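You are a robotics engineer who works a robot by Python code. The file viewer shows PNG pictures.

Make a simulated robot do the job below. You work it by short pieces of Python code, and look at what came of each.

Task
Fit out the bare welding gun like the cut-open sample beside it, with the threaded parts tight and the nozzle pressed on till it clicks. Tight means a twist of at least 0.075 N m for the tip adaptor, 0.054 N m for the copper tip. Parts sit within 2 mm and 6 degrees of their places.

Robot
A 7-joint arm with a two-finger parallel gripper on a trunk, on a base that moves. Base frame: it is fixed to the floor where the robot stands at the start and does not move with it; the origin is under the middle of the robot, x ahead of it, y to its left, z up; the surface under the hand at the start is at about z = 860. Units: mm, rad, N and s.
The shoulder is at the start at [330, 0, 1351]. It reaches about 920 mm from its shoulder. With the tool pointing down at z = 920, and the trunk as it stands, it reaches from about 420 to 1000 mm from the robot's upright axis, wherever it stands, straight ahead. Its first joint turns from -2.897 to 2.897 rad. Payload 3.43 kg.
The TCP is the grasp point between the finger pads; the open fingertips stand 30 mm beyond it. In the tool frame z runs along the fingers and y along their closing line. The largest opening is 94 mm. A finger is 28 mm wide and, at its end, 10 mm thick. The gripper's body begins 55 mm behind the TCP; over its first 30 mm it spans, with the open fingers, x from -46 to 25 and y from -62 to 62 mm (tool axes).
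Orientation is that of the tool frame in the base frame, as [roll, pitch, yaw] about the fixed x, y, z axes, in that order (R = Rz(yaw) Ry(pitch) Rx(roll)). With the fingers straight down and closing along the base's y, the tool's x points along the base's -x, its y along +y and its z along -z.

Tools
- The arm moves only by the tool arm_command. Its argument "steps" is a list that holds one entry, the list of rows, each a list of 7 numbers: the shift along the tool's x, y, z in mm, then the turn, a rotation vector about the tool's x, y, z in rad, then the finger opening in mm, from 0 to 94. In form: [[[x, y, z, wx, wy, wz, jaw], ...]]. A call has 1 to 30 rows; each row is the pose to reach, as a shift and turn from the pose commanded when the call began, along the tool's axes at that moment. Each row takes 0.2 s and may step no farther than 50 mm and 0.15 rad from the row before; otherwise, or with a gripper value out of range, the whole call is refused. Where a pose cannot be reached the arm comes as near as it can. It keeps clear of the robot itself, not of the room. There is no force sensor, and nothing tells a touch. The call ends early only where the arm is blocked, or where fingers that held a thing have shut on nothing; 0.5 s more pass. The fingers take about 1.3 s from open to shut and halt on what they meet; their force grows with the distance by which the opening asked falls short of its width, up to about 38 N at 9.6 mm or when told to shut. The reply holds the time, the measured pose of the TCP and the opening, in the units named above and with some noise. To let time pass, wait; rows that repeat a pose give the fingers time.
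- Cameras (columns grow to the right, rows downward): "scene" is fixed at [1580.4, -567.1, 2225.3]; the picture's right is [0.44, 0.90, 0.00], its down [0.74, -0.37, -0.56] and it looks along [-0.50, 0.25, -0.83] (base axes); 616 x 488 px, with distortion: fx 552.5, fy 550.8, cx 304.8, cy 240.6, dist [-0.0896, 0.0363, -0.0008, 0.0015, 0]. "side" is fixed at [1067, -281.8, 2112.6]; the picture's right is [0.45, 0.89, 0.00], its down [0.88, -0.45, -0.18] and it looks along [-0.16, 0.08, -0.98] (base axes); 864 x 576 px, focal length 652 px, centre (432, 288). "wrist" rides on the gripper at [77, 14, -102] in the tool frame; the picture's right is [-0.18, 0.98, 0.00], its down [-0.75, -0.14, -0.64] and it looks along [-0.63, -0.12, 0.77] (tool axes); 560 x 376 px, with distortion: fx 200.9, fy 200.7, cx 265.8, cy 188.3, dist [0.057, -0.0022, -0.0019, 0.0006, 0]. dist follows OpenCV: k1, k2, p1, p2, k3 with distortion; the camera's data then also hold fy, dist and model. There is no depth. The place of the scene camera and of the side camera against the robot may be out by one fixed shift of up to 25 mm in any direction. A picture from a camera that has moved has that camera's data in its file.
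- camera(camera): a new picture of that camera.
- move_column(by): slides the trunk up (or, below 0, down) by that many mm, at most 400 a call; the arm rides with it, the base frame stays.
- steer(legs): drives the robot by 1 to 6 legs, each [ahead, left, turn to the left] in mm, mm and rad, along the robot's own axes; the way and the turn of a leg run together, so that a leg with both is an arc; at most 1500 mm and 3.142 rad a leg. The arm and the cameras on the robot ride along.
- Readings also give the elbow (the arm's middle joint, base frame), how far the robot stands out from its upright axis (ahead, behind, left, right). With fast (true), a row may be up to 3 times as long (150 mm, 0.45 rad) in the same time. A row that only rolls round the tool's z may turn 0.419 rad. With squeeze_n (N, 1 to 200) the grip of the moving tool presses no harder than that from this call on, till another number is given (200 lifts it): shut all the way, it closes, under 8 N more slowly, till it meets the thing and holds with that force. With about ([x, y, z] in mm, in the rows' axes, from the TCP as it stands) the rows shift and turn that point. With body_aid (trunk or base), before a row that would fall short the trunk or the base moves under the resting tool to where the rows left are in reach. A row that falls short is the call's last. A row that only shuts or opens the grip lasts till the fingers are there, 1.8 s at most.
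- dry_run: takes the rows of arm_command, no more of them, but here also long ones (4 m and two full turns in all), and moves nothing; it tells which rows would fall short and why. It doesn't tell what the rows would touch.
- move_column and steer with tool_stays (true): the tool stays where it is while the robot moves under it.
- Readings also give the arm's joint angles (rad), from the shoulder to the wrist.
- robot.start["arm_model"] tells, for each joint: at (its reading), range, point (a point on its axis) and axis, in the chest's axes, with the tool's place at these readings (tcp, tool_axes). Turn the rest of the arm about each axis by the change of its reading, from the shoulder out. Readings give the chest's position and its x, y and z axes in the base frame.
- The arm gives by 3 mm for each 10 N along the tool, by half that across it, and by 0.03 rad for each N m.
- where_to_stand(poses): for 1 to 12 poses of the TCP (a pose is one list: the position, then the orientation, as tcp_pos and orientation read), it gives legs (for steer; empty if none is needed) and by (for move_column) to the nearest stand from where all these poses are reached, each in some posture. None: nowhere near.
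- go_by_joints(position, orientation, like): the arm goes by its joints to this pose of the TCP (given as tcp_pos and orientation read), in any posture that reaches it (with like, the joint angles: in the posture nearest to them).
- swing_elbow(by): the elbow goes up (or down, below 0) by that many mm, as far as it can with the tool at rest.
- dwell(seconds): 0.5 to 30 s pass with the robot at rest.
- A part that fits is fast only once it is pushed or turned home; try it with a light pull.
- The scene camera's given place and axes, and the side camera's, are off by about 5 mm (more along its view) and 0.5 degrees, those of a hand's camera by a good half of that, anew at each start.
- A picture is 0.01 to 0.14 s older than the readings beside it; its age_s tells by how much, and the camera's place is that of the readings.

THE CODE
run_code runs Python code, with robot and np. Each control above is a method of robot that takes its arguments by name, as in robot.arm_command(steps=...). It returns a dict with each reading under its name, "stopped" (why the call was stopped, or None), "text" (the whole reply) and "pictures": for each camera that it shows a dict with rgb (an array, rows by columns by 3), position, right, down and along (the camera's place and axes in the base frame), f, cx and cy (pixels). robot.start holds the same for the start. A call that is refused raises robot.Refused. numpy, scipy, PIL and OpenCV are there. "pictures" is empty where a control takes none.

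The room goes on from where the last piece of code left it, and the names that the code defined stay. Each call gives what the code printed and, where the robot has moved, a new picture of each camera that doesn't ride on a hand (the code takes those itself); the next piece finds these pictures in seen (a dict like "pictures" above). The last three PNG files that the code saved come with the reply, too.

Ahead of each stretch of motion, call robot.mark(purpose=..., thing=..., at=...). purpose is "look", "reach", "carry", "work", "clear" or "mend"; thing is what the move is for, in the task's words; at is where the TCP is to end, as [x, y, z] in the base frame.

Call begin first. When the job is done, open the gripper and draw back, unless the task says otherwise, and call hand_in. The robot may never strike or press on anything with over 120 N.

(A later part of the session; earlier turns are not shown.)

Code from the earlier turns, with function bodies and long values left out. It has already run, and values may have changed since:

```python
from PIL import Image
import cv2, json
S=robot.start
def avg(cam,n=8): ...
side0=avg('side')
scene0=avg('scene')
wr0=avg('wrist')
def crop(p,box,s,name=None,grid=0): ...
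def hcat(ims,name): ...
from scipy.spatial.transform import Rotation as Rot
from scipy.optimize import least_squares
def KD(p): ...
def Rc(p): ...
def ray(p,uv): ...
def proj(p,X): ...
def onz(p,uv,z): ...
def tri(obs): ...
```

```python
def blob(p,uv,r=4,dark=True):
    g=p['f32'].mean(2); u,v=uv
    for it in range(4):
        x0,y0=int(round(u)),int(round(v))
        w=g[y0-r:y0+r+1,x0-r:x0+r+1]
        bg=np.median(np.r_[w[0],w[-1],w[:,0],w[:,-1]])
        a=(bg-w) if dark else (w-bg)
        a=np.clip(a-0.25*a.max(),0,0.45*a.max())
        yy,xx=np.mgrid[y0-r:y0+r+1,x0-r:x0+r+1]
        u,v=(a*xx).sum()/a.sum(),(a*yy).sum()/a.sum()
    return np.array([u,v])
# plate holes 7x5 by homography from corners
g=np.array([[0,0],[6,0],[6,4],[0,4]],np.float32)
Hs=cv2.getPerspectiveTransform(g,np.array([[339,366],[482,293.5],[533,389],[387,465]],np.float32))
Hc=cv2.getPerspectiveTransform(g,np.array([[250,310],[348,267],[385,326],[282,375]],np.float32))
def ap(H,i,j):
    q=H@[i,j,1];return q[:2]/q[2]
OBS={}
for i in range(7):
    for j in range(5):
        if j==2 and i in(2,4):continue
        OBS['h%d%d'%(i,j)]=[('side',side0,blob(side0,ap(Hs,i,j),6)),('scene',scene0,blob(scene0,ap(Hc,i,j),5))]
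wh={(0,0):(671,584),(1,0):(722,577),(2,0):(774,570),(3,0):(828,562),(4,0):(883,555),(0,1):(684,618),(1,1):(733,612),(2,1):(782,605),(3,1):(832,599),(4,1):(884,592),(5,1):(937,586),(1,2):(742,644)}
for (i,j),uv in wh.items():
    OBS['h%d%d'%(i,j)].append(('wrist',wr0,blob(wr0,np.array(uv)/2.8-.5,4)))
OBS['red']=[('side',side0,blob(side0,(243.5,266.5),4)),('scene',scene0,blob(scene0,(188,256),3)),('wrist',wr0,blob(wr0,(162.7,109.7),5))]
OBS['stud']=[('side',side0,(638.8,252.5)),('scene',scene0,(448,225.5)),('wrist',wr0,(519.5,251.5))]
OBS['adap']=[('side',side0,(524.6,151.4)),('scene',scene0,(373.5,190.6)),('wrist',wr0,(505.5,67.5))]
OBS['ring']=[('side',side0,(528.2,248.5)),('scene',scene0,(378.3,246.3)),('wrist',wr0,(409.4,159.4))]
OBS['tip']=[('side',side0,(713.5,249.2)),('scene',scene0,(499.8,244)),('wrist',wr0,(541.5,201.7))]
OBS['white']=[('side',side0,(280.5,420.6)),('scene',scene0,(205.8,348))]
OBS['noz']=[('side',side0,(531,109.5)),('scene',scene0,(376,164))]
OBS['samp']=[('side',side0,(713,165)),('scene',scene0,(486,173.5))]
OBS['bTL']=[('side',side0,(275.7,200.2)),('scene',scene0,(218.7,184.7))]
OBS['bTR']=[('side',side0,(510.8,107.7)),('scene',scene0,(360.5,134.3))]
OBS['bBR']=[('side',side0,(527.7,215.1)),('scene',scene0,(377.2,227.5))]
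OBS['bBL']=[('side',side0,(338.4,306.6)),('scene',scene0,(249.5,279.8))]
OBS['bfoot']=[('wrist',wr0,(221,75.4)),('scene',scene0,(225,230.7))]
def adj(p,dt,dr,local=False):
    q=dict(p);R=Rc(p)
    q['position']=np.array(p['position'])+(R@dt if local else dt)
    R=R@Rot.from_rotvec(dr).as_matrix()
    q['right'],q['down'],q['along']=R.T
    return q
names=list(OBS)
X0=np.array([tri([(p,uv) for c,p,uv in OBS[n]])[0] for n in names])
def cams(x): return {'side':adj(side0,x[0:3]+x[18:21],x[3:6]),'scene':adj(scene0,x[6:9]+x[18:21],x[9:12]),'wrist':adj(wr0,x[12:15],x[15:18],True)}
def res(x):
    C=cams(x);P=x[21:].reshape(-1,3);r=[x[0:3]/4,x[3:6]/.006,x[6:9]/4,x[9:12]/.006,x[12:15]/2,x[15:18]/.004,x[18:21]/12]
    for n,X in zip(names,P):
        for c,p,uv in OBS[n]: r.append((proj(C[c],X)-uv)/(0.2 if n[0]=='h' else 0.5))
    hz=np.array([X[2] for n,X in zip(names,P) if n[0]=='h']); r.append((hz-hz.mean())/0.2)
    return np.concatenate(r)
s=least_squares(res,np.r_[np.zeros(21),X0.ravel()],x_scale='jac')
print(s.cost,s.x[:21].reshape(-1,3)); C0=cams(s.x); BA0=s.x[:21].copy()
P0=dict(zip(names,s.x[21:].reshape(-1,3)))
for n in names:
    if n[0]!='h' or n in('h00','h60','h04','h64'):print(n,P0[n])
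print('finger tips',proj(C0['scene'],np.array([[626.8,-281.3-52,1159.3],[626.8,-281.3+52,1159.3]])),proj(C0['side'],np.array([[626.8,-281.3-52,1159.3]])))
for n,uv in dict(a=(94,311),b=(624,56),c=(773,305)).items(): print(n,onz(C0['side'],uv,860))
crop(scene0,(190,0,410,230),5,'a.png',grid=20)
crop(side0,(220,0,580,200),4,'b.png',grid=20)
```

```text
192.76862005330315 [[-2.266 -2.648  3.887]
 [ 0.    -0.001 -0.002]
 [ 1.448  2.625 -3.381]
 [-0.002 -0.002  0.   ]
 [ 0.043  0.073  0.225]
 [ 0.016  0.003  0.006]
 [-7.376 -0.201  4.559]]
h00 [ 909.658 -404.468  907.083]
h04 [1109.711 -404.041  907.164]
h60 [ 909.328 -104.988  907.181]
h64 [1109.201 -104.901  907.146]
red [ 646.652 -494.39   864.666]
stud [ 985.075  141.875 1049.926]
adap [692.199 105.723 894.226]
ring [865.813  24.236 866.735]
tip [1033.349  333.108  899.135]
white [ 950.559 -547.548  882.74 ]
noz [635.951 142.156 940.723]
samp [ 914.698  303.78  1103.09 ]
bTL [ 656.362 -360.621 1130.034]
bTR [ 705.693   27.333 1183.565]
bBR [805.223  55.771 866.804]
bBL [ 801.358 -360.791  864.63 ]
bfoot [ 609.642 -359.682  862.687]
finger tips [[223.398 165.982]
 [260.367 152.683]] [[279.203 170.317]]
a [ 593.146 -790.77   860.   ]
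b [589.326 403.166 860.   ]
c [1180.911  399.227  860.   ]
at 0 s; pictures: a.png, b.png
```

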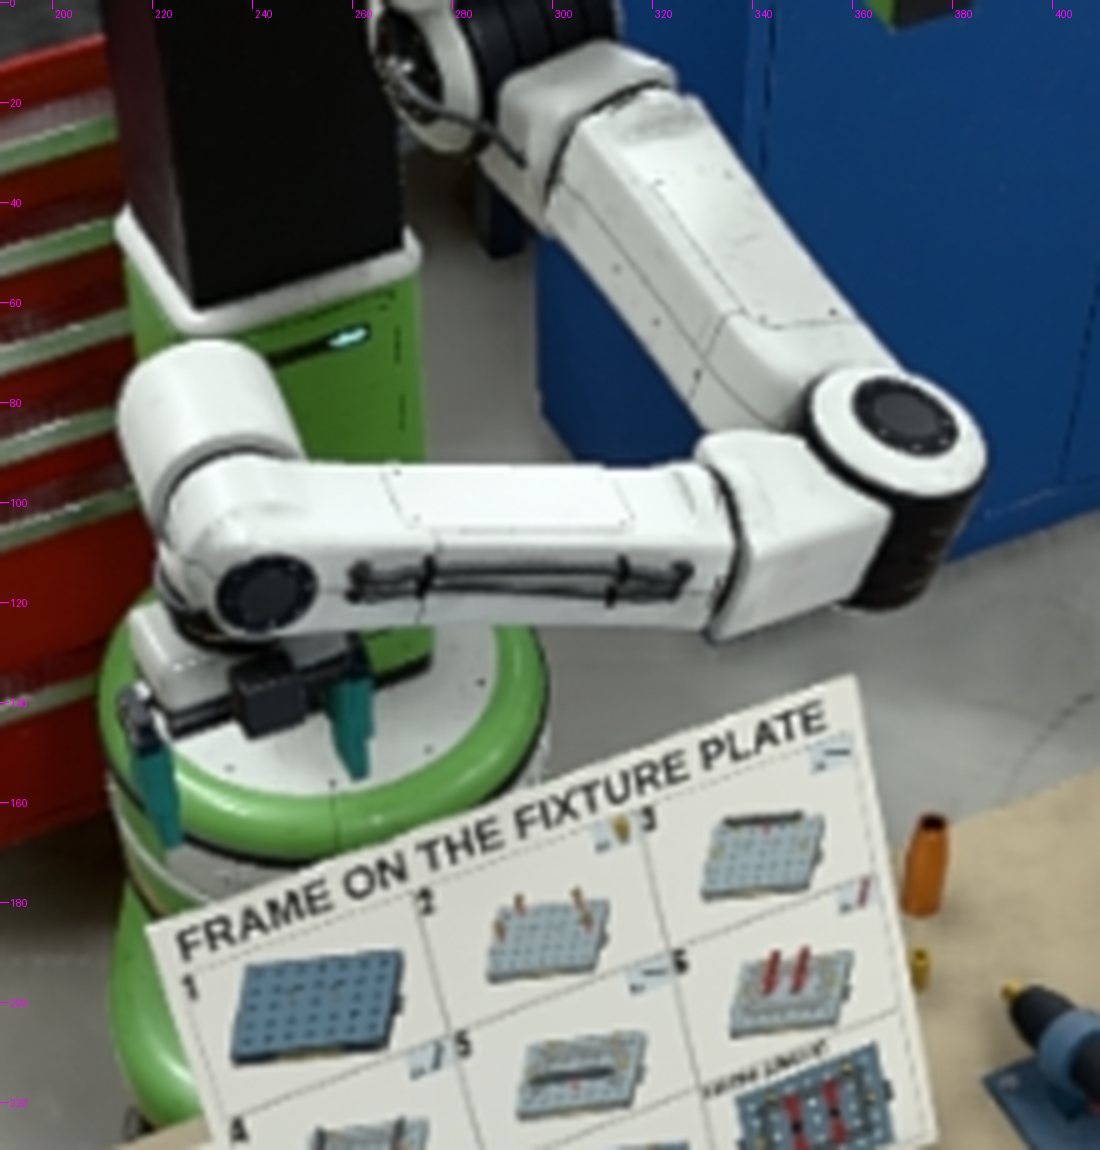

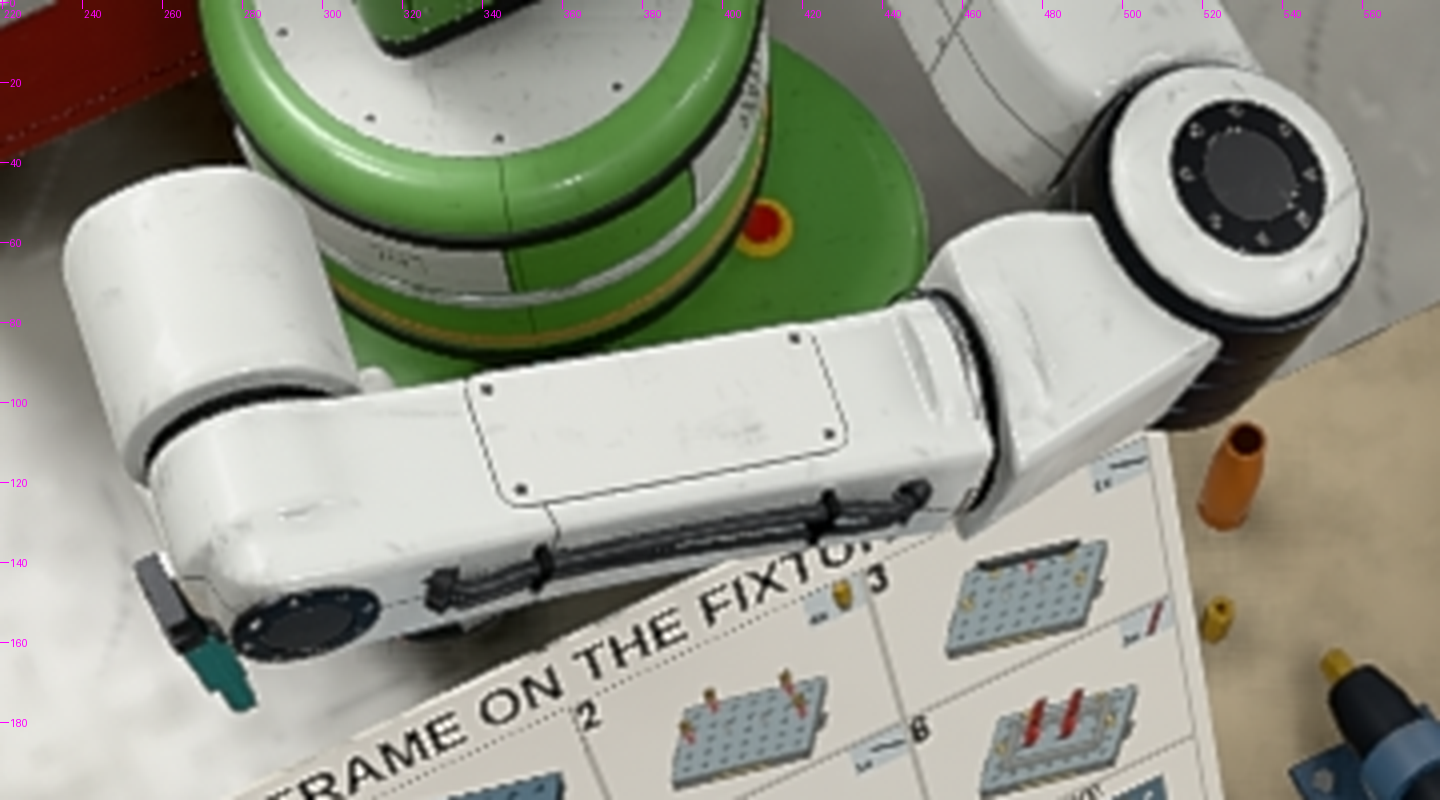

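```python
OBS.pop('bTR',None)
names=list(OBS)
X0=np.array([tri([(p,uv) for c,p,uv in OBS[n]])[0] for n in names])
FT=[('scene',[626.8,-281.3-52,1159.3],(223.5,168.3)),('scene',[626.8,-281.3+52,1159.3],(260.8,154.7)),('side',[626.8,-281.3-52,1159.3],(278.3,174.5))]
def res2(x):
    C=cams(x)
    return np.concatenate([res(x)]+[(proj(C[c],X)-uv)/1.5 for c,X,uv in FT])
s=least_squares(res2,np.r_[np.zeros(21),X0.ravel()],x_scale='jac')
print(s.cost,s.x[:21].reshape(-1,3)); C0=cams(s.x); BA0=s.x[:21].copy()
P0=dict(zip(names,s.x[21:].reshape(-1,3)))
for n in names:
    if n[0]!='h' or n in('h00','h60','h04','h64'):print(n,P0[n],[ (proj(C0[c],P0[n])-uv).round(1) for c,p,uv in OBS[n]])
print([(proj(C0[c],X)-uv) for c,X,uv in FT])
print('bTR',onz(C0['scene'],(360.5,134.3),P0['bTL'][2]))
print('foot R',onz(C0['wrist'],(482.5,12.5),863))
hcat([crop(scene0,(205,95,275,175),10,grid=10),crop(side0,(245,130,295,185),12,grid=10)],'a.png')
```

```text
192.31449703577695 [[ -0.955  -1.716   4.127]
 [ -0.     -0.004  -0.001]
 [ -0.515   2.141  -3.997]
 [ -0.002  -0.003  -0.   ]
 [  0.754  -0.644  -1.998]
 [  0.017   0.003   0.006]
 [-13.245   3.836   1.171]]
h00 [ 905.259 -402.246  910.544] [array([ 0. , -0.2]), array([-0.,  0.]), array([-0. ,  0.3])]
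h04 [1104.249 -401.815  910.626] [array([-0.,  0.]), array([ 0., -0.])]
h60 [ 904.963 -104.459  910.644] [array([ 0. , -0.1]), array([-0. ,  0.1])]
h64 [1103.686 -104.361  910.609] [array([-0. ,  0.1]), array([ 0. , -0.1])]
red [ 643.858 -491.675  868.794] [array([0.5, 1. ]), array([-0.9, -1.3]), array([ 0.2, -0.4])]
stud [ 980.408  140.981 1052.482] [array([-0. ,  0.6]), array([-0.4, -0. ]), array([ 0.4, -0.3])]
adap [689.177 104.849 897.899] [array([ 0.2, -0.1]), array([ 0.1, -0.5]), array([-0.3,  0. ])]
ring [861.721  23.852 870.524] [array([-0. , -0.1]), array([0.1, 0.1]), array([-0.1,  0.1])]
tip [1028.167  330.672  902.852] [array([-0.2,  0.2]), array([ 0.2, -0.1]), array([ 0.1, -0.1])]
white [ 945.918 -544.689  886.346] [array([-0., -0.]), array([0.1, 0. ])]
noz [633.706 140.788 944.91 ] [array([-0.1,  0. ]), array([ 0.1, -0. ])]
samp [ 910.705  301.3   1106.346] [array([-0.1,  0. ]), array([ 0.2, -0.1])]
bTL [ 652.742 -358.24  1131.109] [array([-0.3, -0. ]), array([0.5, 0.1])]
bBR [801.662  55.016 871.093] [array([-0.,  0.]), array([ 0., -0.])]
bBL [ 797.439 -358.917  868.123] [array([-0.1, -0. ]), array([0.2, 0. ])]
bfoot [ 607.197 -357.802  866.697] [array([-0.2, -0. ]), array([0.3, 0. ])]
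[array([-0.244, -0.831]), array([-0.36 , -0.626]), array([ 0.499, -1.413])]
bTR [ 656.219   55.619 1131.109]
foot R [612.106  64.293 863.   ]
at 0 s; pictures: a.png
```

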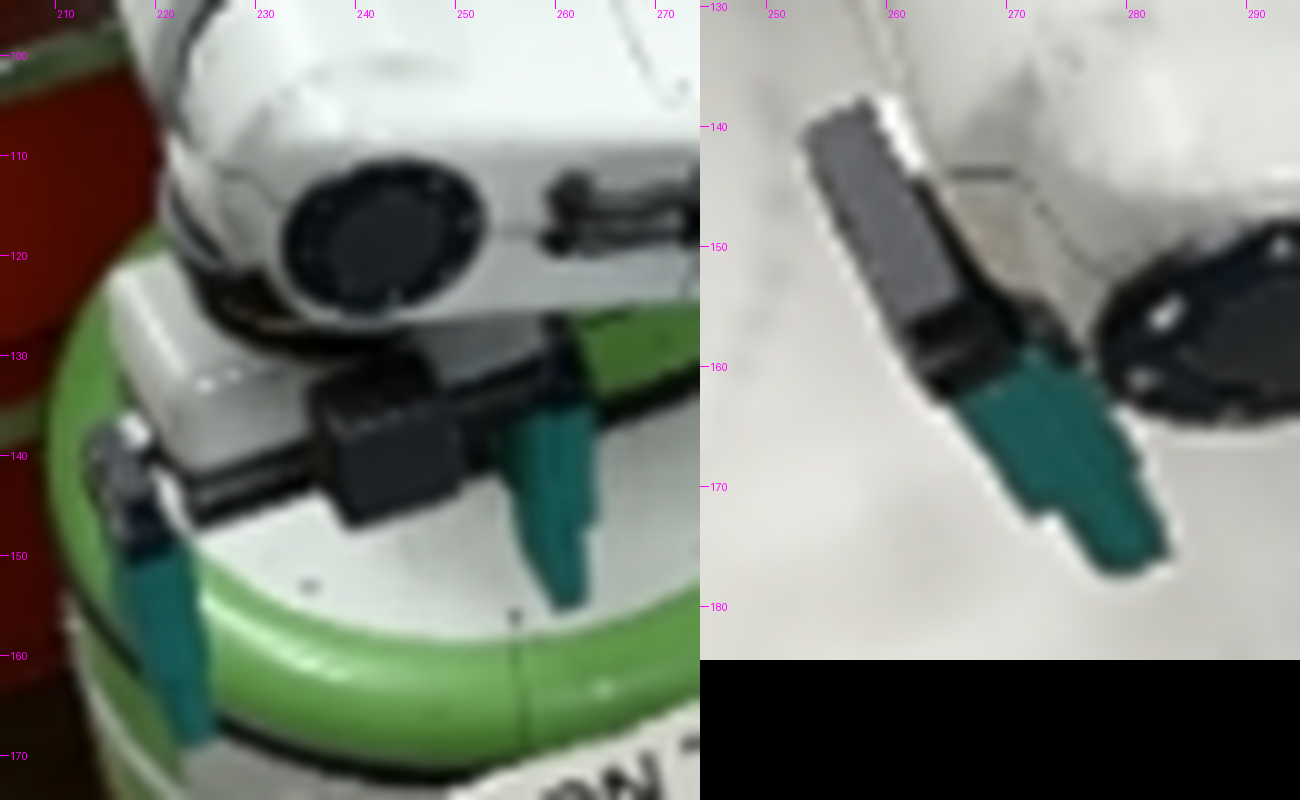

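```python
for n in names:
    if n[0]=='h':print(n,P0[n],[ (proj(C0[c],P0[n])-uv).round(1).tolist() for c,p,uv in OBS[n]])
print(OBS['red'][0][2],OBS['red'][1][2],OBS['red'][2][2])
ps=[robot.camera(camera='wrist') for i in range(4)]
for r in ps: print({k:v for k,v in r.items() if k!='pictures'},r['pictures']['wrist']['position'],r['pictures']['wrist']['along'])
hcat([crop(scene0,(175,245,200,270),20,grid=5),crop(side0,(230,255,255,280),20,grid=5)],'a.png')
```

```text
h00 [ 905.259 -402.246  910.544] [[0.0, -0.2], [-0.0, 0.0], [-0.0, 0.3]]
h01 [ 954.853 -402.123  910.474] [[-0.1, -0.2], [0.0, -0.1], [0.0, 0.5]]
h02 [1004.943 -401.972  910.63 ] [[0.0, 0.0], [-0.0, -0.0]]
h03 [1054.581 -401.771  910.627] [[0.0, 0.0], [-0.0, -0.0]]
h04 [1104.249 -401.815  910.626] [[-0.0, 0.0], [0.0, -0.0]]
h10 [ 905.188 -352.605  910.547] [[-0.0, -0.1], [-0.1, 0.0], [0.0, 0.3]]
h11 [ 954.724 -352.501  910.493] [[-0.1, -0.3], [-0.1, 0.1], [0.1, 0.5]]
h12 [1006.49  -351.81   911.497] [[0.7, 0.7], [0.5, 0.3], [-1.1, -2.9]]
h13 [1054.521 -352.257  910.623] [[0.0, 0.0], [-0.0, -0.0]]
h14 [1104.146 -352.309  910.611] [[0.0, 0.1], [-0.0, -0.1]]
h20 [ 905.105 -302.93   910.573] [[-0.1, -0.1], [0.0, 0.0], [0.1, 0.2]]
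h21 [ 954.856 -302.791  910.523] [[-0.0, -0.1], [-0.1, -0.1], [0.1, 0.3]]
h23 [1054.317 -302.57   910.628] [[0.0, 0.0], [-0.0, -0.0]]
h24 [1104.032 -302.648  910.618] [[0.0, 0.0], [-0.0, -0.1]]
h30 [ 905.109 -253.249  910.609] [[-0.0, -0.1], [0.0, 0.1], [0.0, 0.1]]
h31 [ 954.784 -253.194  910.522] [[-0.1, -0.1], [-0.1, -0.0], [0.2, 0.3]]
h32 [1004.561 -253.052  910.648] [[-0.0, -0.1], [0.0, 0.1]]
h33 [1054.335 -253.122  910.617] [[-0.0, 0.1], [0.0, -0.1]]
h34 [1103.959 -253.092  910.614] [[0.0, 0.1], [-0.0, -0.1]]
h40 [ 905.126 -203.765  910.651] [[-0.1, -0.0], [0.0, 0.1], [0.1, -0.0]]
h41 [ 954.723 -203.769  910.576] [[-0.1, -0.0], [-0.1, 0.0], [0.2, 0.2]]
h43 [1054.166 -203.569  910.622] [[-0.0, 0.0], [0.0, -0.1]]
h44 [1103.799 -203.405  910.628] [[0.0, 0.0], [-0.0, -0.0]]
h50 [ 905.206 -154.131  910.644] [[0.0, -0.1], [-0.0, 0.1]]
h51 [ 954.673 -154.17   910.626] [[-0.1, -0.0], [-0.1, 0.1], [0.2, 0.0]]
h52 [1004.583 -154.029  910.624] [[0.0, 0.0], [-0.0, -0.0]]
h53 [1054.092 -154.014  910.625] [[-0.0, 0.0], [0.0, -0.0]]
h54 [1103.742 -153.832  910.621] [[0.0, 0.0], [0.0, -0.1]]
h60 [ 904.963 -104.459  910.644] [[0.0, -0.1], [-0.0, 0.1]]
h61 [ 954.621 -104.255  910.639] [[0.0, -0.0], [-0.0, 0.1]]
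h62 [1004.318 -104.483  910.629] [[0.0, 0.0], [-0.0, -0.0]]
h63 [1053.966 -104.321  910.632] [[-0.0, -0.0], [0.0, 0.0]]
h64 [1103.686 -104.361  910.609] [[-0.0, 0.1], [0.0, -0.1]]
[242.962 266.561] [188.118 257.398] [162.671 109.82 ]
{'stopped': None, 'text': 'taken', 'taken': ''} [ 549.9 -265.8 1291.1] [ 0.629 -0.118 -0.768]
{'stopped': None, 'text': 'taken', 'taken': ''} [ 549.9 -265.8 1291.1] [ 0.629 -0.118 -0.768]
{'stopped': None, 'text': 'taken', 'taken': ''} [ 549.9 -265.8 1291.1] [ 0.629 -0.118 -0.768]
{'stopped': None, 'text': 'taken', 'taken': ''} [ 549.9 -265.8 1291.1] [ 0.629 -0.118 -0.768]
at 0 s; pictures: a.png
```

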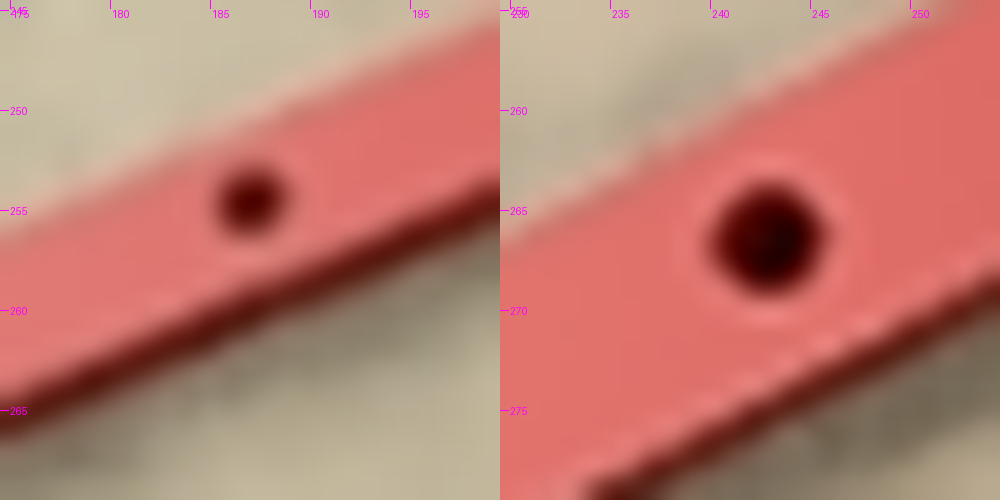

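```python
OBS['h12']=OBS['h12'][:2]
OBS['red'][1]=('scene',scene0,(187.0,254.6))
def res3(x):
    P=dict(zip(names,x[21:].reshape(-1,3)))
    return np.r_[res2(x),(np.linalg.norm(P['h00']-P['h60'])-300)/.3,(np.linalg.norm(P['h04']-P['h64'])-300)/.3]
s=least_squares(res3,s.x,x_scale='jac')
print(s.cost,s.x[:21].reshape(-1,3)); C0=cams(s.x); BA0=s.x[:21].copy()
P0=dict(zip(names,s.x[21:].reshape(-1,3)))
for n in names:
    if n[0]!='h' or n in('h00','h60','h04','h64'):print(n,P0[n],[ (proj(C0[c],P0[n])-uv).round(1).tolist() for c,p,uv in OBS[n]])
print([(proj(C0[c],X)-uv) for c,X,uv in FT])
print('bTR',onz(C0['scene'],(360.5,134.3),P0['bTL'][2]))
AM=S['arm_model']
def fk(q,chest=np.array([329.8,-.2,1350.]),Rch=np.eye(3),full=False):
    R=np.eye(3);t=np.zeros(3);pts=[];axs=[]
    for i in range(7):
        p=np.array(AM['point'][i]);a=np.array(AM['axis'][i]);a=a/np.linalg.norm(a)
        pts.append(chest+Rch@(R@p+t));axs.append(Rch@R@a)
        Ri=Rot.from_rotvec(a*(q[i]-AM['at'][i])).as_matrix()
        t=t+R@(p-Ri@p);R=R@Ri
    P=chest+Rch@(R@np.array(AM['tcp'])+t);Rt=Rch@R@np.array(AM['tool_axes']).T
    return (P,Rt,np.array(pts),np.array(axs)) if full else (P,Rt)
print(fk(S['joint angles'],full=True))
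print(fk(np.zeros(7),full=True))
```

```text
11.983951544905866 [[ -1.067   0.004   3.052]
 [ -0.004  -0.001  -0.001]
 [ -0.249   0.03   -1.625]
 [ -0.007   0.002  -0.001]
 [  1.249  -1.596  -3.365]
 [  0.004   0.002   0.002]
 [-11.844   0.309  12.837]]
h00 [ 911.048 -403.819  911.873] [[0.1, 0.0], [-0.0, 0.0], [-0.1, -0.1]]
h04 [1111.044 -403.729  911.846] [[-0.0, -0.0], [0.0, 0.0]]
h60 [ 910.829 -103.823  911.844] [[0.0, -0.0], [-0.0, 0.0]]
h64 [1110.91  -103.78   911.823] [[0.0, 0.0], [0.0, -0.1]]
red [ 647.548 -492.154  875.275] [[0.2, 0.1], [0.1, -0.0], [-0.2, -0.0]]
stud [ 985.55   144.852 1053.56 ] [[0.3, -0.1], [-0.2, -0.2], [-0.1, 0.0]]
adap [692.887 108.045 893.816] [[0.0, 0.2], [-0.1, -0.1], [0.1, -0.1]]
ring [867.263  25.901 869.384] [[-0.1, -0.1], [0.0, 0.2], [0.1, 0.1]]
tip [1034.971  336.346  901.791] [[-0.1, -0.1], [0.2, 0.0], [-0.0, 0.1]]
white [ 951.5   -547.348  886.936] [[-0.0, -0.0], [0.0, 0.0]]
noz [637.012 144.322 943.422] [[-0.0, 0.0], [0.1, -0.0]]
samp [ 916.163  304.933 1109.009] [[-0.2, 0.0], [0.3, -0.1]]
bTL [ 655.08  -359.318 1131.908] [[-0.3, -0.0], [0.5, 0.1]]
bBR [806.821  57.442 870.257] [[0.0, -0.0], [-0.0, 0.0]]
bBL [ 802.135 -359.948  867.46 ] [[-0.1, -0.0], [0.1, 0.0]]
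bfoot [ 611.312 -359.356  866.518] [[0.0, 0.0], [-0.0, -0.0]]
[array([-0.206, -1.259]), array([-0.66 , -0.952]), array([ 0.619, -2.553])]
bTR [ 659.001   57.871 1131.908]
(array([ 626.761, -281.078, 1188.188]), array([[-1.   , -0.   , -0.001],
       [-0.   ,  1.   ,  0.001],
       [ 0.001,  0.001, -1.   ]]), array([[ 329.5  ,   -0.2  , 1450.3  ],
       [ 329.5  ,   -0.2  , 1350.3  ],
       [ 437.859,   18.943, 1333.3  ],
       [ 698.319,   28.085, 1302.66 ],
       [ 721.125,  -77.794, 1330.052],
       [ 627.036, -281.35 , 1393.188],
       [ 626.942, -281.191, 1323.188]]), array([[ 0.   ,  0.   , -1.   ],
       [ 0.174, -0.985,  0.   ],
       [ 0.973,  0.172, -0.153],
       [-0.103, -0.269, -0.958],
       [-0.134, -0.95 ,  0.282],
       [-0.99 ,  0.141,  0.001],
       [-0.001,  0.001, -1.   ]]))
(array([329.58 , -64.892, 445.178]), array([[-1., -0.,  0.],
       [-0.,  1., -0.],
       [-0., -0., -1.]]), array([[ 329.5  ,   -0.2  , 1450.3  ],
       [ 329.5  ,   -0.197, 1350.3  ],
       [ 329.558,   -0.209, 1238.957],
       [ 367.107,   -0.261,  979.242],
       [ 329.635,   -0.208,  873.997],
       [ 329.678,  -64.852,  650.178],
       [ 329.59 ,  -64.884,  580.178]]), array([[ 0.,  0., -1.],
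       [ 0., -1., -0.],
       [ 0.,  0., -1.],
       [ 0., -1., -0.],
       [ 0., -0., -1.],
       [ 0., -1.,  0.],
       [ 0., -0., -1.]]))
at 0 s; pictures: none, as the robot has not moved
```

```python
T=lambda a,b:tri([(C0['side'],a),(C0['scene'],b)])
print('tail',T((552.5,164),(391.5,198)),'clamp top',T((575,183.5),(407.5,204.5)),'neck start',T((602.5,229),(426,226)))
print('sign TR',T((698,188),(484.5,207.5)),'TL',T((649,211.5),(454.5,219.5)))
def Rpsi(psi): return Rot.from_euler('xyz',[np.pi,0,psi]).as_matrix()
poses=[[867,26,893,np.pi,0,-np.pi/2],[693,108,900,np.pi,0,np.pi/2],[951,-547,895,np.pi,0,np.pi],[1035,336,910,np.pi,0,np.pi],[637,144,920,np.pi,0,np.pi],[985,145,1060,np.pi,0,np.pi],[985,145,1200,np.pi,0,np.pi]]
r=robot.where_to_stand(poses=poses);print(r)
r=robot.dry_run(steps=[[[-200,300,0,0,0,0,60],[-240,307,290,0,0,-1.5,60]]]);print(r)
```

```text
tail (array([739.062, 147.251, 886.997]), array([0.346, 0.346])) clamp top (array([803.611, 156.025, 923.971]), array([1.61, 1.61])) neck start (array([909.8  , 147.322, 952.527]), array([0.635, 0.635]))
sign TR (array([918.364, 358.791, 927.884]), array([0.713, 0.713])) TL (array([916.586, 249.709, 930.727]), array([0.924, 0.924]))
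{'stopped': None, 'text': 'legs: [[375.0, -75.0, 0.0]]\nby: 0.0', 'legs': [[375.0, -75.0, 0.0]], 'by': 0.0, 'pictures': {}}
{'stopped': None, 'text': 'every row is in reach', 'every row is in reach': '', 'pictures': {}}
at 0 s; pictures: scene, side
```

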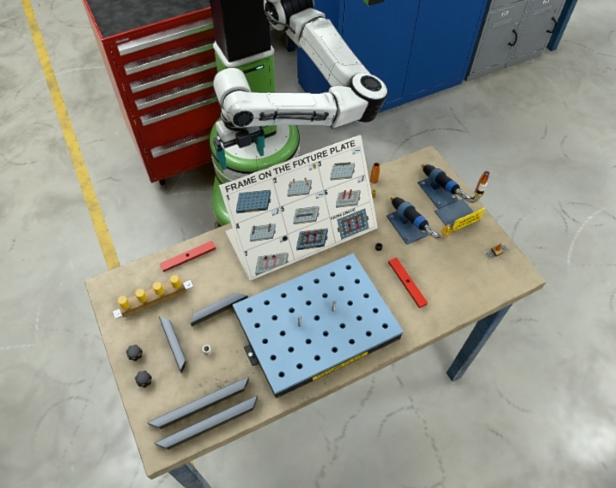

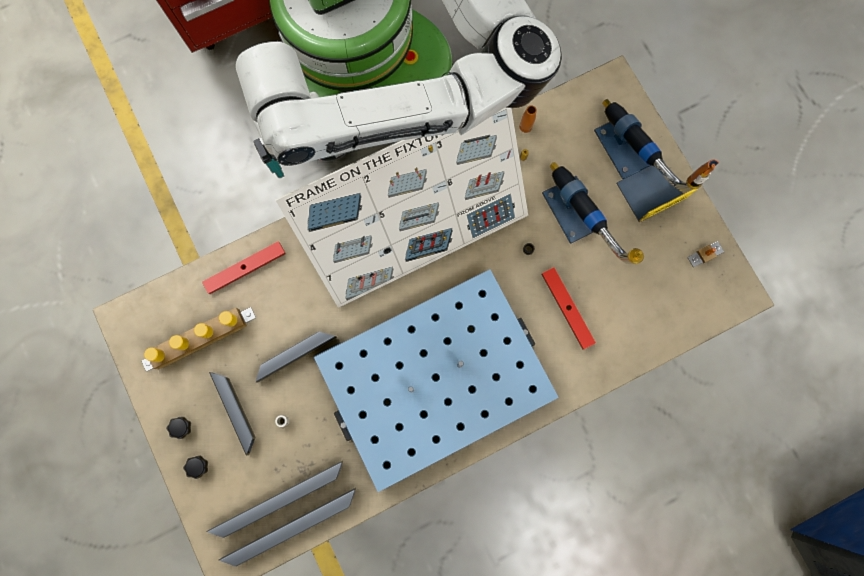

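```python
for a,b in [((344.3,34),(255.8,156)),((311.9,29.2),(235.3,153)),((373.7,21.2),(275.3,149.2))]:
    X,e=T(a,b);print(X,e,np.hypot(*X[:2]))
zt=X[2]
for z in (zt-30,zt-60):print(onz(C0['side'],(347,61),z),onz(C0['side'],(412,10),z))
print('estop',onz(C0['side'],(409.5,56.5),300),onz(C0['side'],(451,60),280))
P_s=np.array(S['tcp_pos']);R_s=Rpsi(np.pi)
def dry(P,shift):
    d=R_s.T@(np.array(P)-np.r_[shift,0]-P_s)
    return robot.dry_run(steps=[[[d[0],d[1],0,0,0,0,60],[*d,0,0,0,60]]])['text']
for sh in [(200,-65),(260,-65)]:
    for p in poses:print(sh,p[:3],dry(p[:3],sh))
```

```text
[ 63.518 -47.355 510.544] [0.222 0.222] 79.22756449276874
[  15.93  -120.247  518.154] [0.032 0.032] 121.29752732240512
[ 69.132  39.706 516.143] [0.361 0.361] 79.72321271786383
[124.692 -71.734 486.143] [ 67.994 154.887 486.143]
[107.715 -67.902 456.143] [ 49.981 162.858 456.143]
estop [ 91.956 127.996 300.   ] [149.523 240.955 280.   ]
(200, -65) [867, 26, 893] every row is in reach
(200, -65) [693, 108, 900] would fall short: row 1, 2 (row 1: the arm would meet the robot's body; short by 55.0 mm and 0.0 rad; another posture of the arm reaches the last pose; with body_aid the robot looks for a place from which the rows are in reach)
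(200, -65) [951, -547, 895] every row is in reach
(200, -65) [1035, 336, 910] every row is in reach
(200, -65) [637, 144, 920] would fall short: row 1, 2 (row 1: joint 4, 6 at its end (1 is at the shoulder); short by 264.0 mm and 0.0 rad; another posture of the arm reaches the last pose; with body_aid the robot looks for a place from which the rows are in reach)
(200, -65) [985, 145, 1060] every row is in reach
(200, -65) [985, 145, 1200] every row is in reach
(260, -65) [867, 26, 893] every row is in reach
(260, -65) [693, 108, 900] would fall short: row 1, 2 (row 1: joint 4, 6 at its end (1 is at the shoulder); short by 248.0 mm and 0.0 rad; another posture of the arm reaches the last pose; with body_aid the robot looks for a place from which the rows are in reach)
(260, -65) [951, -547, 895] every row is in reach
(260, -65) [1035, 336, 910] every row is in reach
(260, -65) [637, 144, 920] would fall short: row 1, 2 (row 1: joint 4, 6 at its end (1 is at the shoulder); short by 322.0 mm and 0.0 rad; another posture of the arm reaches the last pose; with body_aid the robot looks for a place from which the rows are in reach)
(260, -65) [985, 145, 1060] every row is in reach
(260, -65) [985, 145, 1200] every row is in reach
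at 0 s; pictures: scene, side
```

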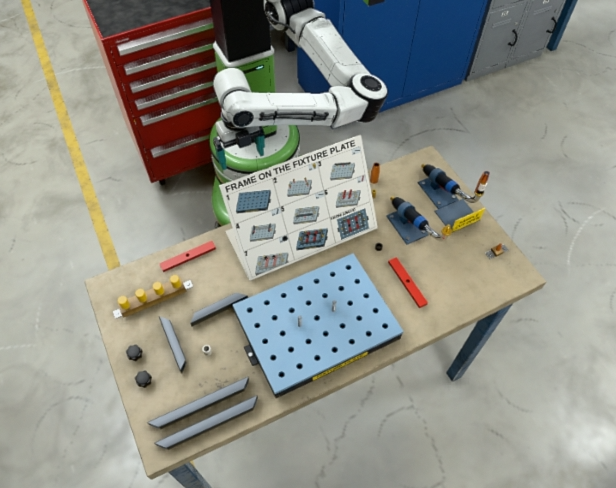

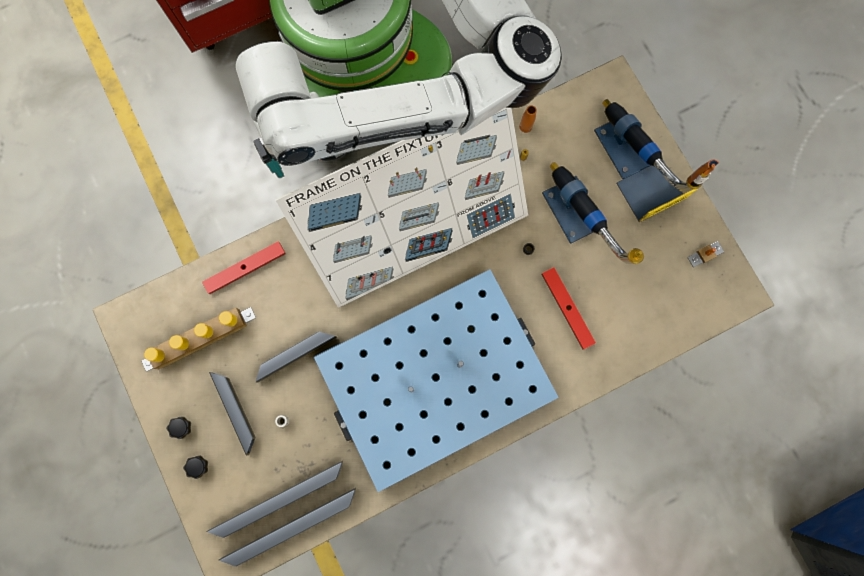

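```python
o,d=ray(C0['wrist'],(290,161.5)); top=o+d*(657-o[0])/d[0]; print('board top by wrist',top)
LOG=[];ST={}
def upd(r,tag=''):
    ST['r']=r;ST['P']=np.array(r['tcp_pos']);ST['R']=Rot.from_euler('xyz',r['orientation']).as_matrix();ST['w']=r['gripper_width']
    LOG.append((tag,{k:v for k,v in r.items() if k!='pictures'}))
    print(tag,'t',r['time_s'],'P',r['tcp_pos'],'o',r['orientation'],'w',r['gripper_width'],'q',r['joint angles'],'elbow',r['elbow'],'chest',r['chest position'],'STOP' if r['stopped'] else '',r['stopped'] or '')
if top[2]<1142:
    robot.mark(purpose='reach',thing='black insulator ring for the welding gun',at=[842,-351,1189])
    r=robot.steer(legs=[[215,-70,0]]);upd(r,'steer');print(r['text'],list(r['pictures']))
    W={}
    W['a']=avg('wrist',5);crop(W['a'],(0,0,560,376),2.5,'a.png',grid=20)
    print(W['a']['position'])
```

```text
board top by wrist [ 657.    -259.536 1120.604]
steer t 2.4 P [840.2, -346.6, 1187.7] o [3.14, 0.0, -3.134] w 94.4 q [-0.175, 1.417, 1.321, 1.915, -1.508, -1.857, -1.712] elbow [909.2, -37.7, 1301.4] chest [540.5, -65.9, 1351.4]  
time_s: 2.4
tcp_pos: [840.2, -346.6, 1187.7]
orientation: [3.14, 0.0, -3.134]
gripper_width: 94.4
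joint angles: [-0.175, 1.417, 1.321, 1.915, -1.508, -1.857, -1.712]
elbow: [909.2, -37.7, 1301.4]
trunk travel left (down, up): [-546.0, 64.0]
robot x, y, heading: [210.9, -67.2, 0.01]
stands out: [775.0, 450.0, 329.0, 343.0]
chest position: [540.5, -65.9, 1351.4]
chest axes: [[1.0, 0.0075, 0.0], [-0.0075, 1.0, 0.0], [0.0, 0.0, 1.0]] []
[ 762.1 -331.8 1290.3]
at 2 s; pictures: scene, side, a.png
```

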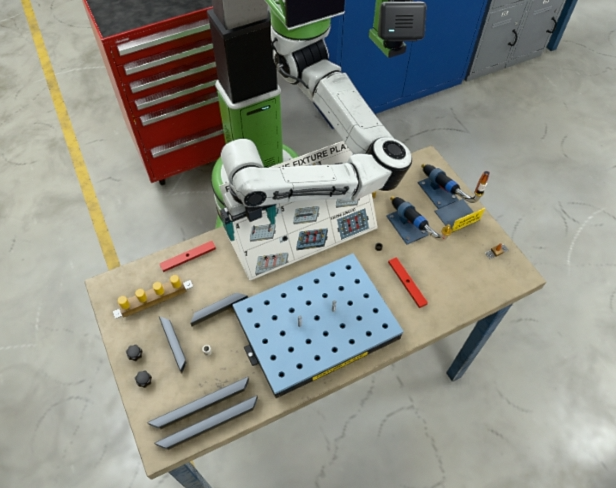

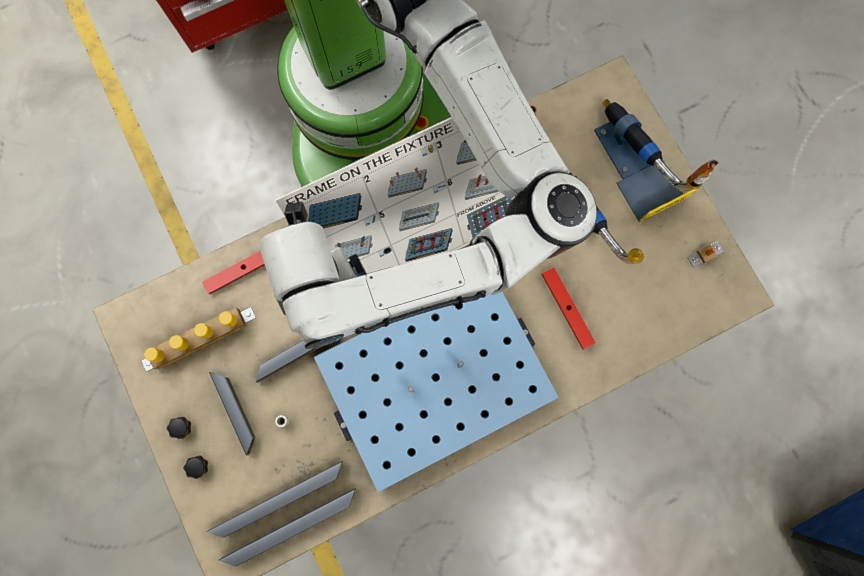

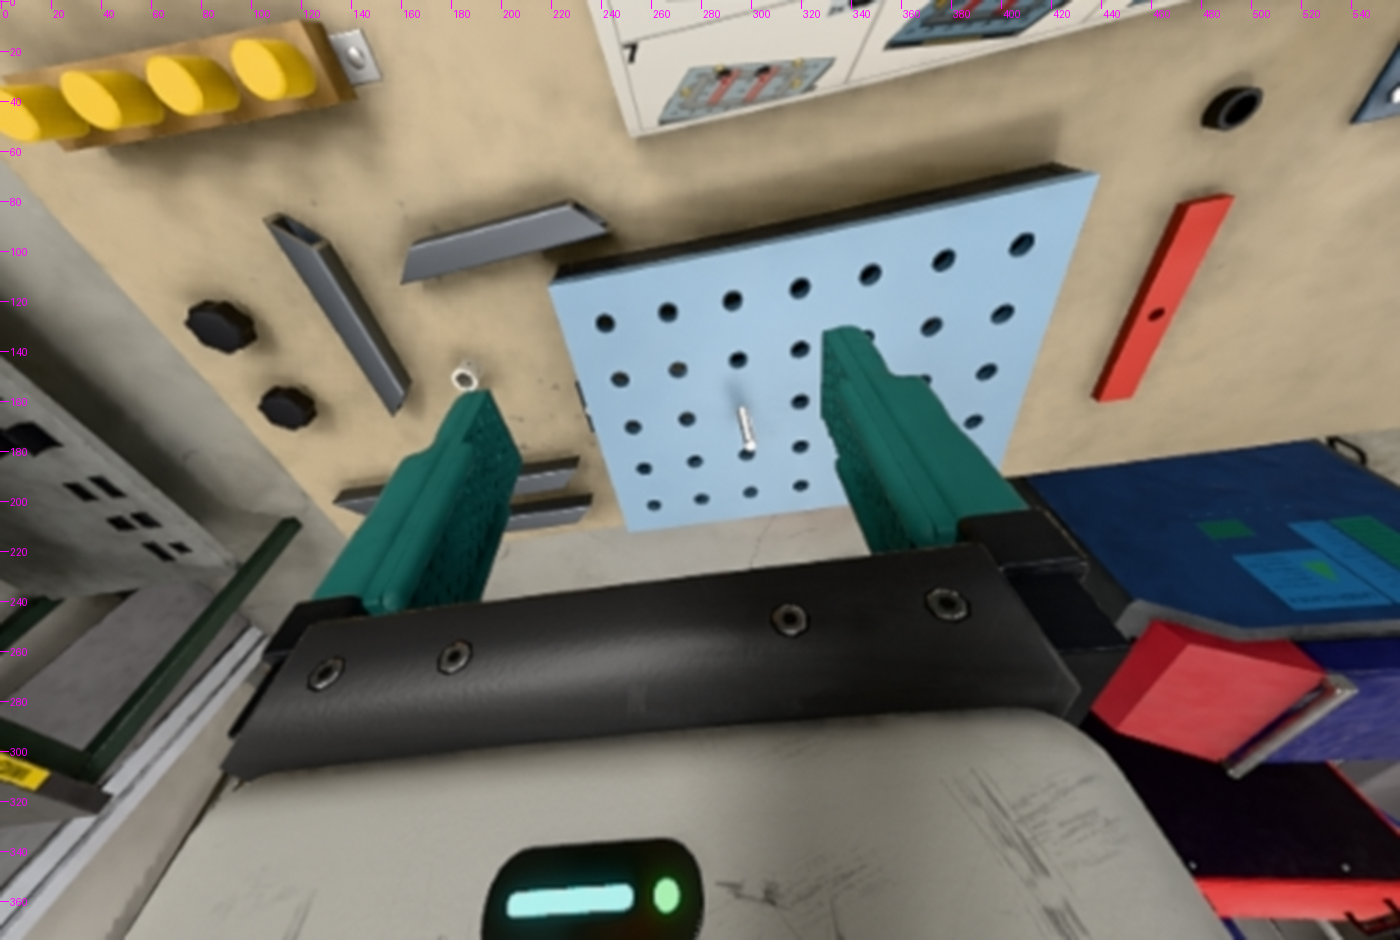

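```python
from scipy.interpolate import BSpline
CMD={'P':np.array([839.6,-346.2,1188.6]),'psi':np.pi+0.0085,'w':94.}
def path_rows(way,psi=None,w=None,vmax=45,wmax=.14,nmin=3,prange=(0,1),wrange=(0,.8)):
    # way: control points after the present commanded place (a clamped spline through them), eased in time
    pts=np.array([CMD['P']]+[np.array(p,float) for p in way]);k=min(2,len(pts)-1)
    kn=np.r_[[0]*k,np.linspace(0,1,len(pts)-k+1),[1]*k]
    c=BSpline(kn,pts,k)(np.linspace(0,1,600));L=np.r_[0,np.cumsum(np.linalg.norm(np.diff(c,axis=0),axis=1))]+np.linspace(0,1e-6,600)
    psi=CMD['psi'] if psi is None else psi; w=CMD['w'] if w is None else w
    def ease(t,a=.3):
        v=1/(1-a);t=np.clip(t,0,1)
        return np.where(t<a,v*t*t/(2*a),np.where(t>1-a,1-v*(1-t)**2/(2*a),v*(t-a/2)))
    for n in range(nmin,200):
        t=np.arange(n+1)/n;s=ease(t)*L[-1]
        P=np.stack([np.interp(s,L,c[:,i]) for i in range(3)],1)
        ps=CMD['psi']+(psi-CMD['psi'])*ease((t-prange[0])/(prange[1]-prange[0]),.15)
        if np.linalg.norm(np.diff(P,axis=0),axis=1).max()<=vmax and np.abs(np.diff(ps)).max()<=wmax:break
    ws=CMD['w']+(w-CMD['w'])*np.clip((t-wrange[0])/max(wrange[1]-wrange[0],1e-6),0,1)
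    return np.c_[P,ps,ws][1:]
def to_rows(A):
    R=Rpsi(CMD['psi'])
    return [[*map(float,R.T@(a[:3]-CMD['P'])),0.,0.,float(-(a[3]-CMD['psi'])),float(a[4])] for a in A]
def send(A,tag='',**kw):
    for i in range(0,len(A),30):
        B=A[i:i+30]
        r=robot.arm_command(steps=[to_rows(B)],**kw)
        CMD.update(P=B[-1,:3].copy(),psi=B[-1,3],w=B[-1,4]);upd(r,tag)
        LOG[-1][1]['cmd']=B[-1].copy()
        print('   meas-cmd',ST['P']-CMD['P'],'rot',Rot.from_matrix(ST['R']@Rpsi(CMD['psi']).T).as_rotvec(),'rows',len(B))
        if r['stopped'] or 'short' in r['text']: print(r['text']);raise RuntimeError('stopped')
    return r
def move(way,psi=None,w=None,tag='',squeeze_n=None,check=True,fast=False,**kw):
    A=path_rows(way,psi,w,**kw)
    if check:
        idx=np.unique(np.linspace(0,len(A)-1,min(30,len(A))).round().astype(int))
        t=robot.dry_run(steps=[to_rows(A[idx])])['text']
        if 'every row' not in t: raise RuntimeError(t)
    k={}
    if squeeze_n:k['squeeze_n']=squeeze_n
    if fast:k['fast']=True
    return send(A,tag,**k)
def snap(n,show='a.png',N=6):
    W[n]=avg('wrist',N);W[n].update(tcp=ST['P'].copy(),Rt=ST['R'].copy(),cmd=CMD['P'].copy(),psi=CMD['psi'],w=ST['w'],q=np.array(ST['r']['joint angles']),chest=np.array(ST['r']['chest position']))
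    if show:crop(W[n],(0,0,560,376),2.5,show,grid=20)
    return W[n]
robot.mark(purpose='reach',thing='black insulator ring for the welding gun',at=[867,26,893])
r=move([[867,-20,1080],[867,26,1000],[867,26,945]],psi=1.5*np.pi,w=42,tag='above ring')
print(r['text'],list(r['pictures']))
p=snap('ring1');print(p['position'],ST['R'].T@(p['position']-ST['P']),ST['R'].T@Rc(p))
```

```text
above ring t 6.0 P [866.7, 25.5, 945.5] o [3.137, 0.0, -1.57] w 42.1 q [-1.379, 1.18, 1.874, 1.998, -1.093, -1.482, -2.267] elbow [636.9, 259.7, 1199.7] chest [539.4, -66.8, 1350.7]  
   meas-cmd [-0.3 -0.5  0.5] rot [-0.     0.005  0.001] rows 16
time_s: 6.0
tcp_pos: [866.7, 25.5, 945.5]
orientation: [3.137, 0.0, -1.57]
gripper_width: 42.1
joint angles: [-1.379, 1.18, 1.874, 1.998, -1.093, -1.482, -2.267]
elbow: [636.9, 259.7, 1199.7]
joints allow a turn about the tool's z of: [1.92, -1.222]
trunk travel left (down, up): [-546.0, 64.0]
robot x, y, heading: [210.6, -67.1, 0.01]
stands out: [748.0, 450.0, 407.0, 334.0]
chest position: [539.4, -66.8, 1350.7]
chest axes: [[1.0, 0.0075, -0.0001], [-0.0075, 1.0, -0.0001], [0.0001, 0.0001, 1.0]] []
[ 852.8  -49.5 1047.4] [  74.989   14.428 -101.835] [[-0.183 -0.754 -0.631]
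 [ 0.983 -0.14  -0.118]
 [ 0.    -0.642  0.767]]
at 6 s; pictures: scene, side, a.png
```

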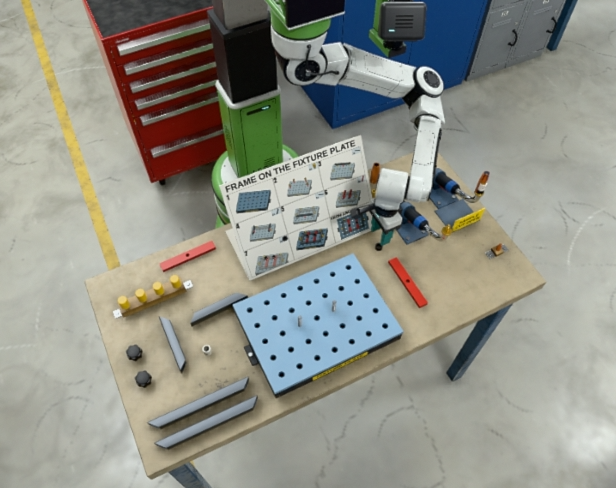

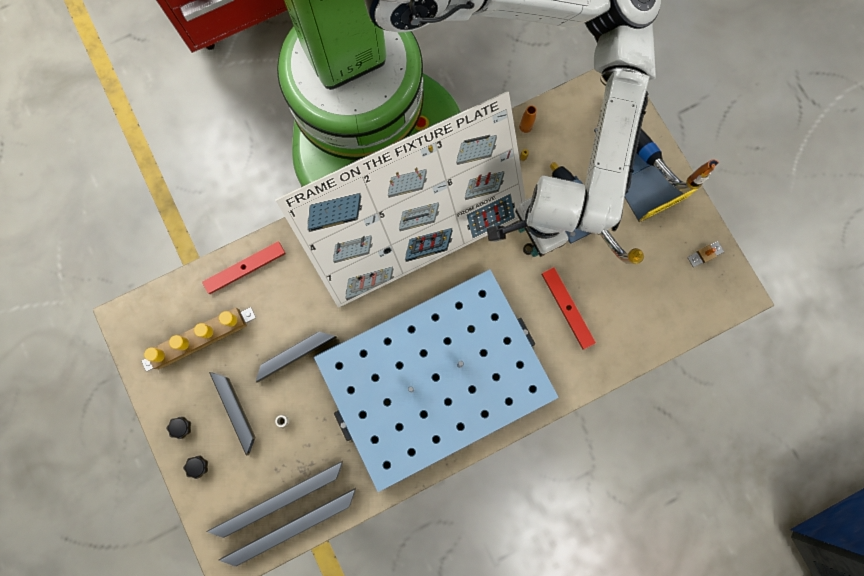

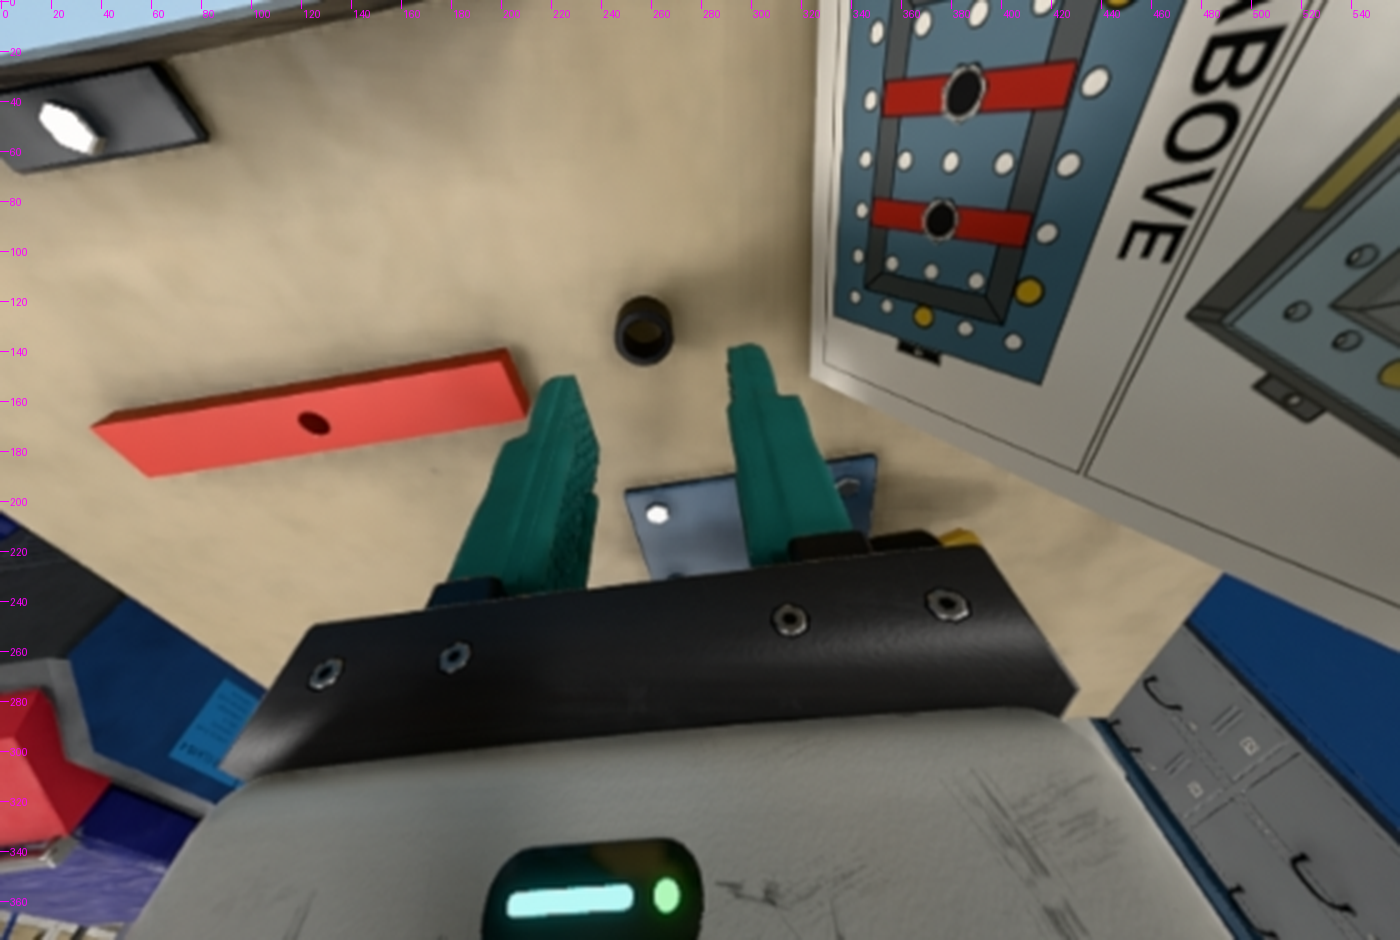

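```python
def gam(p,g=.55):
    return (255*(p['f32']/255)**g).astype(np.uint8)
crop(gam(W['ring1']),(190,105,340,240),9,'a.png',grid=10)
hcat([crop(gam(W['a']),(150,140,220,250),9,grid=10),crop(gam(W['a']),(315,120,400,230),9,grid=10)],'b.png')
side1=avg('side',4);scene1=avg('scene',4)
hcat([crop(side1,(475,160,600,280),7,grid=10),crop(scene1,(345,165,425,260),8,grid=10)],'c.png')
```

```text
at 6 s; pictures: a.png, b.png, c.png
```

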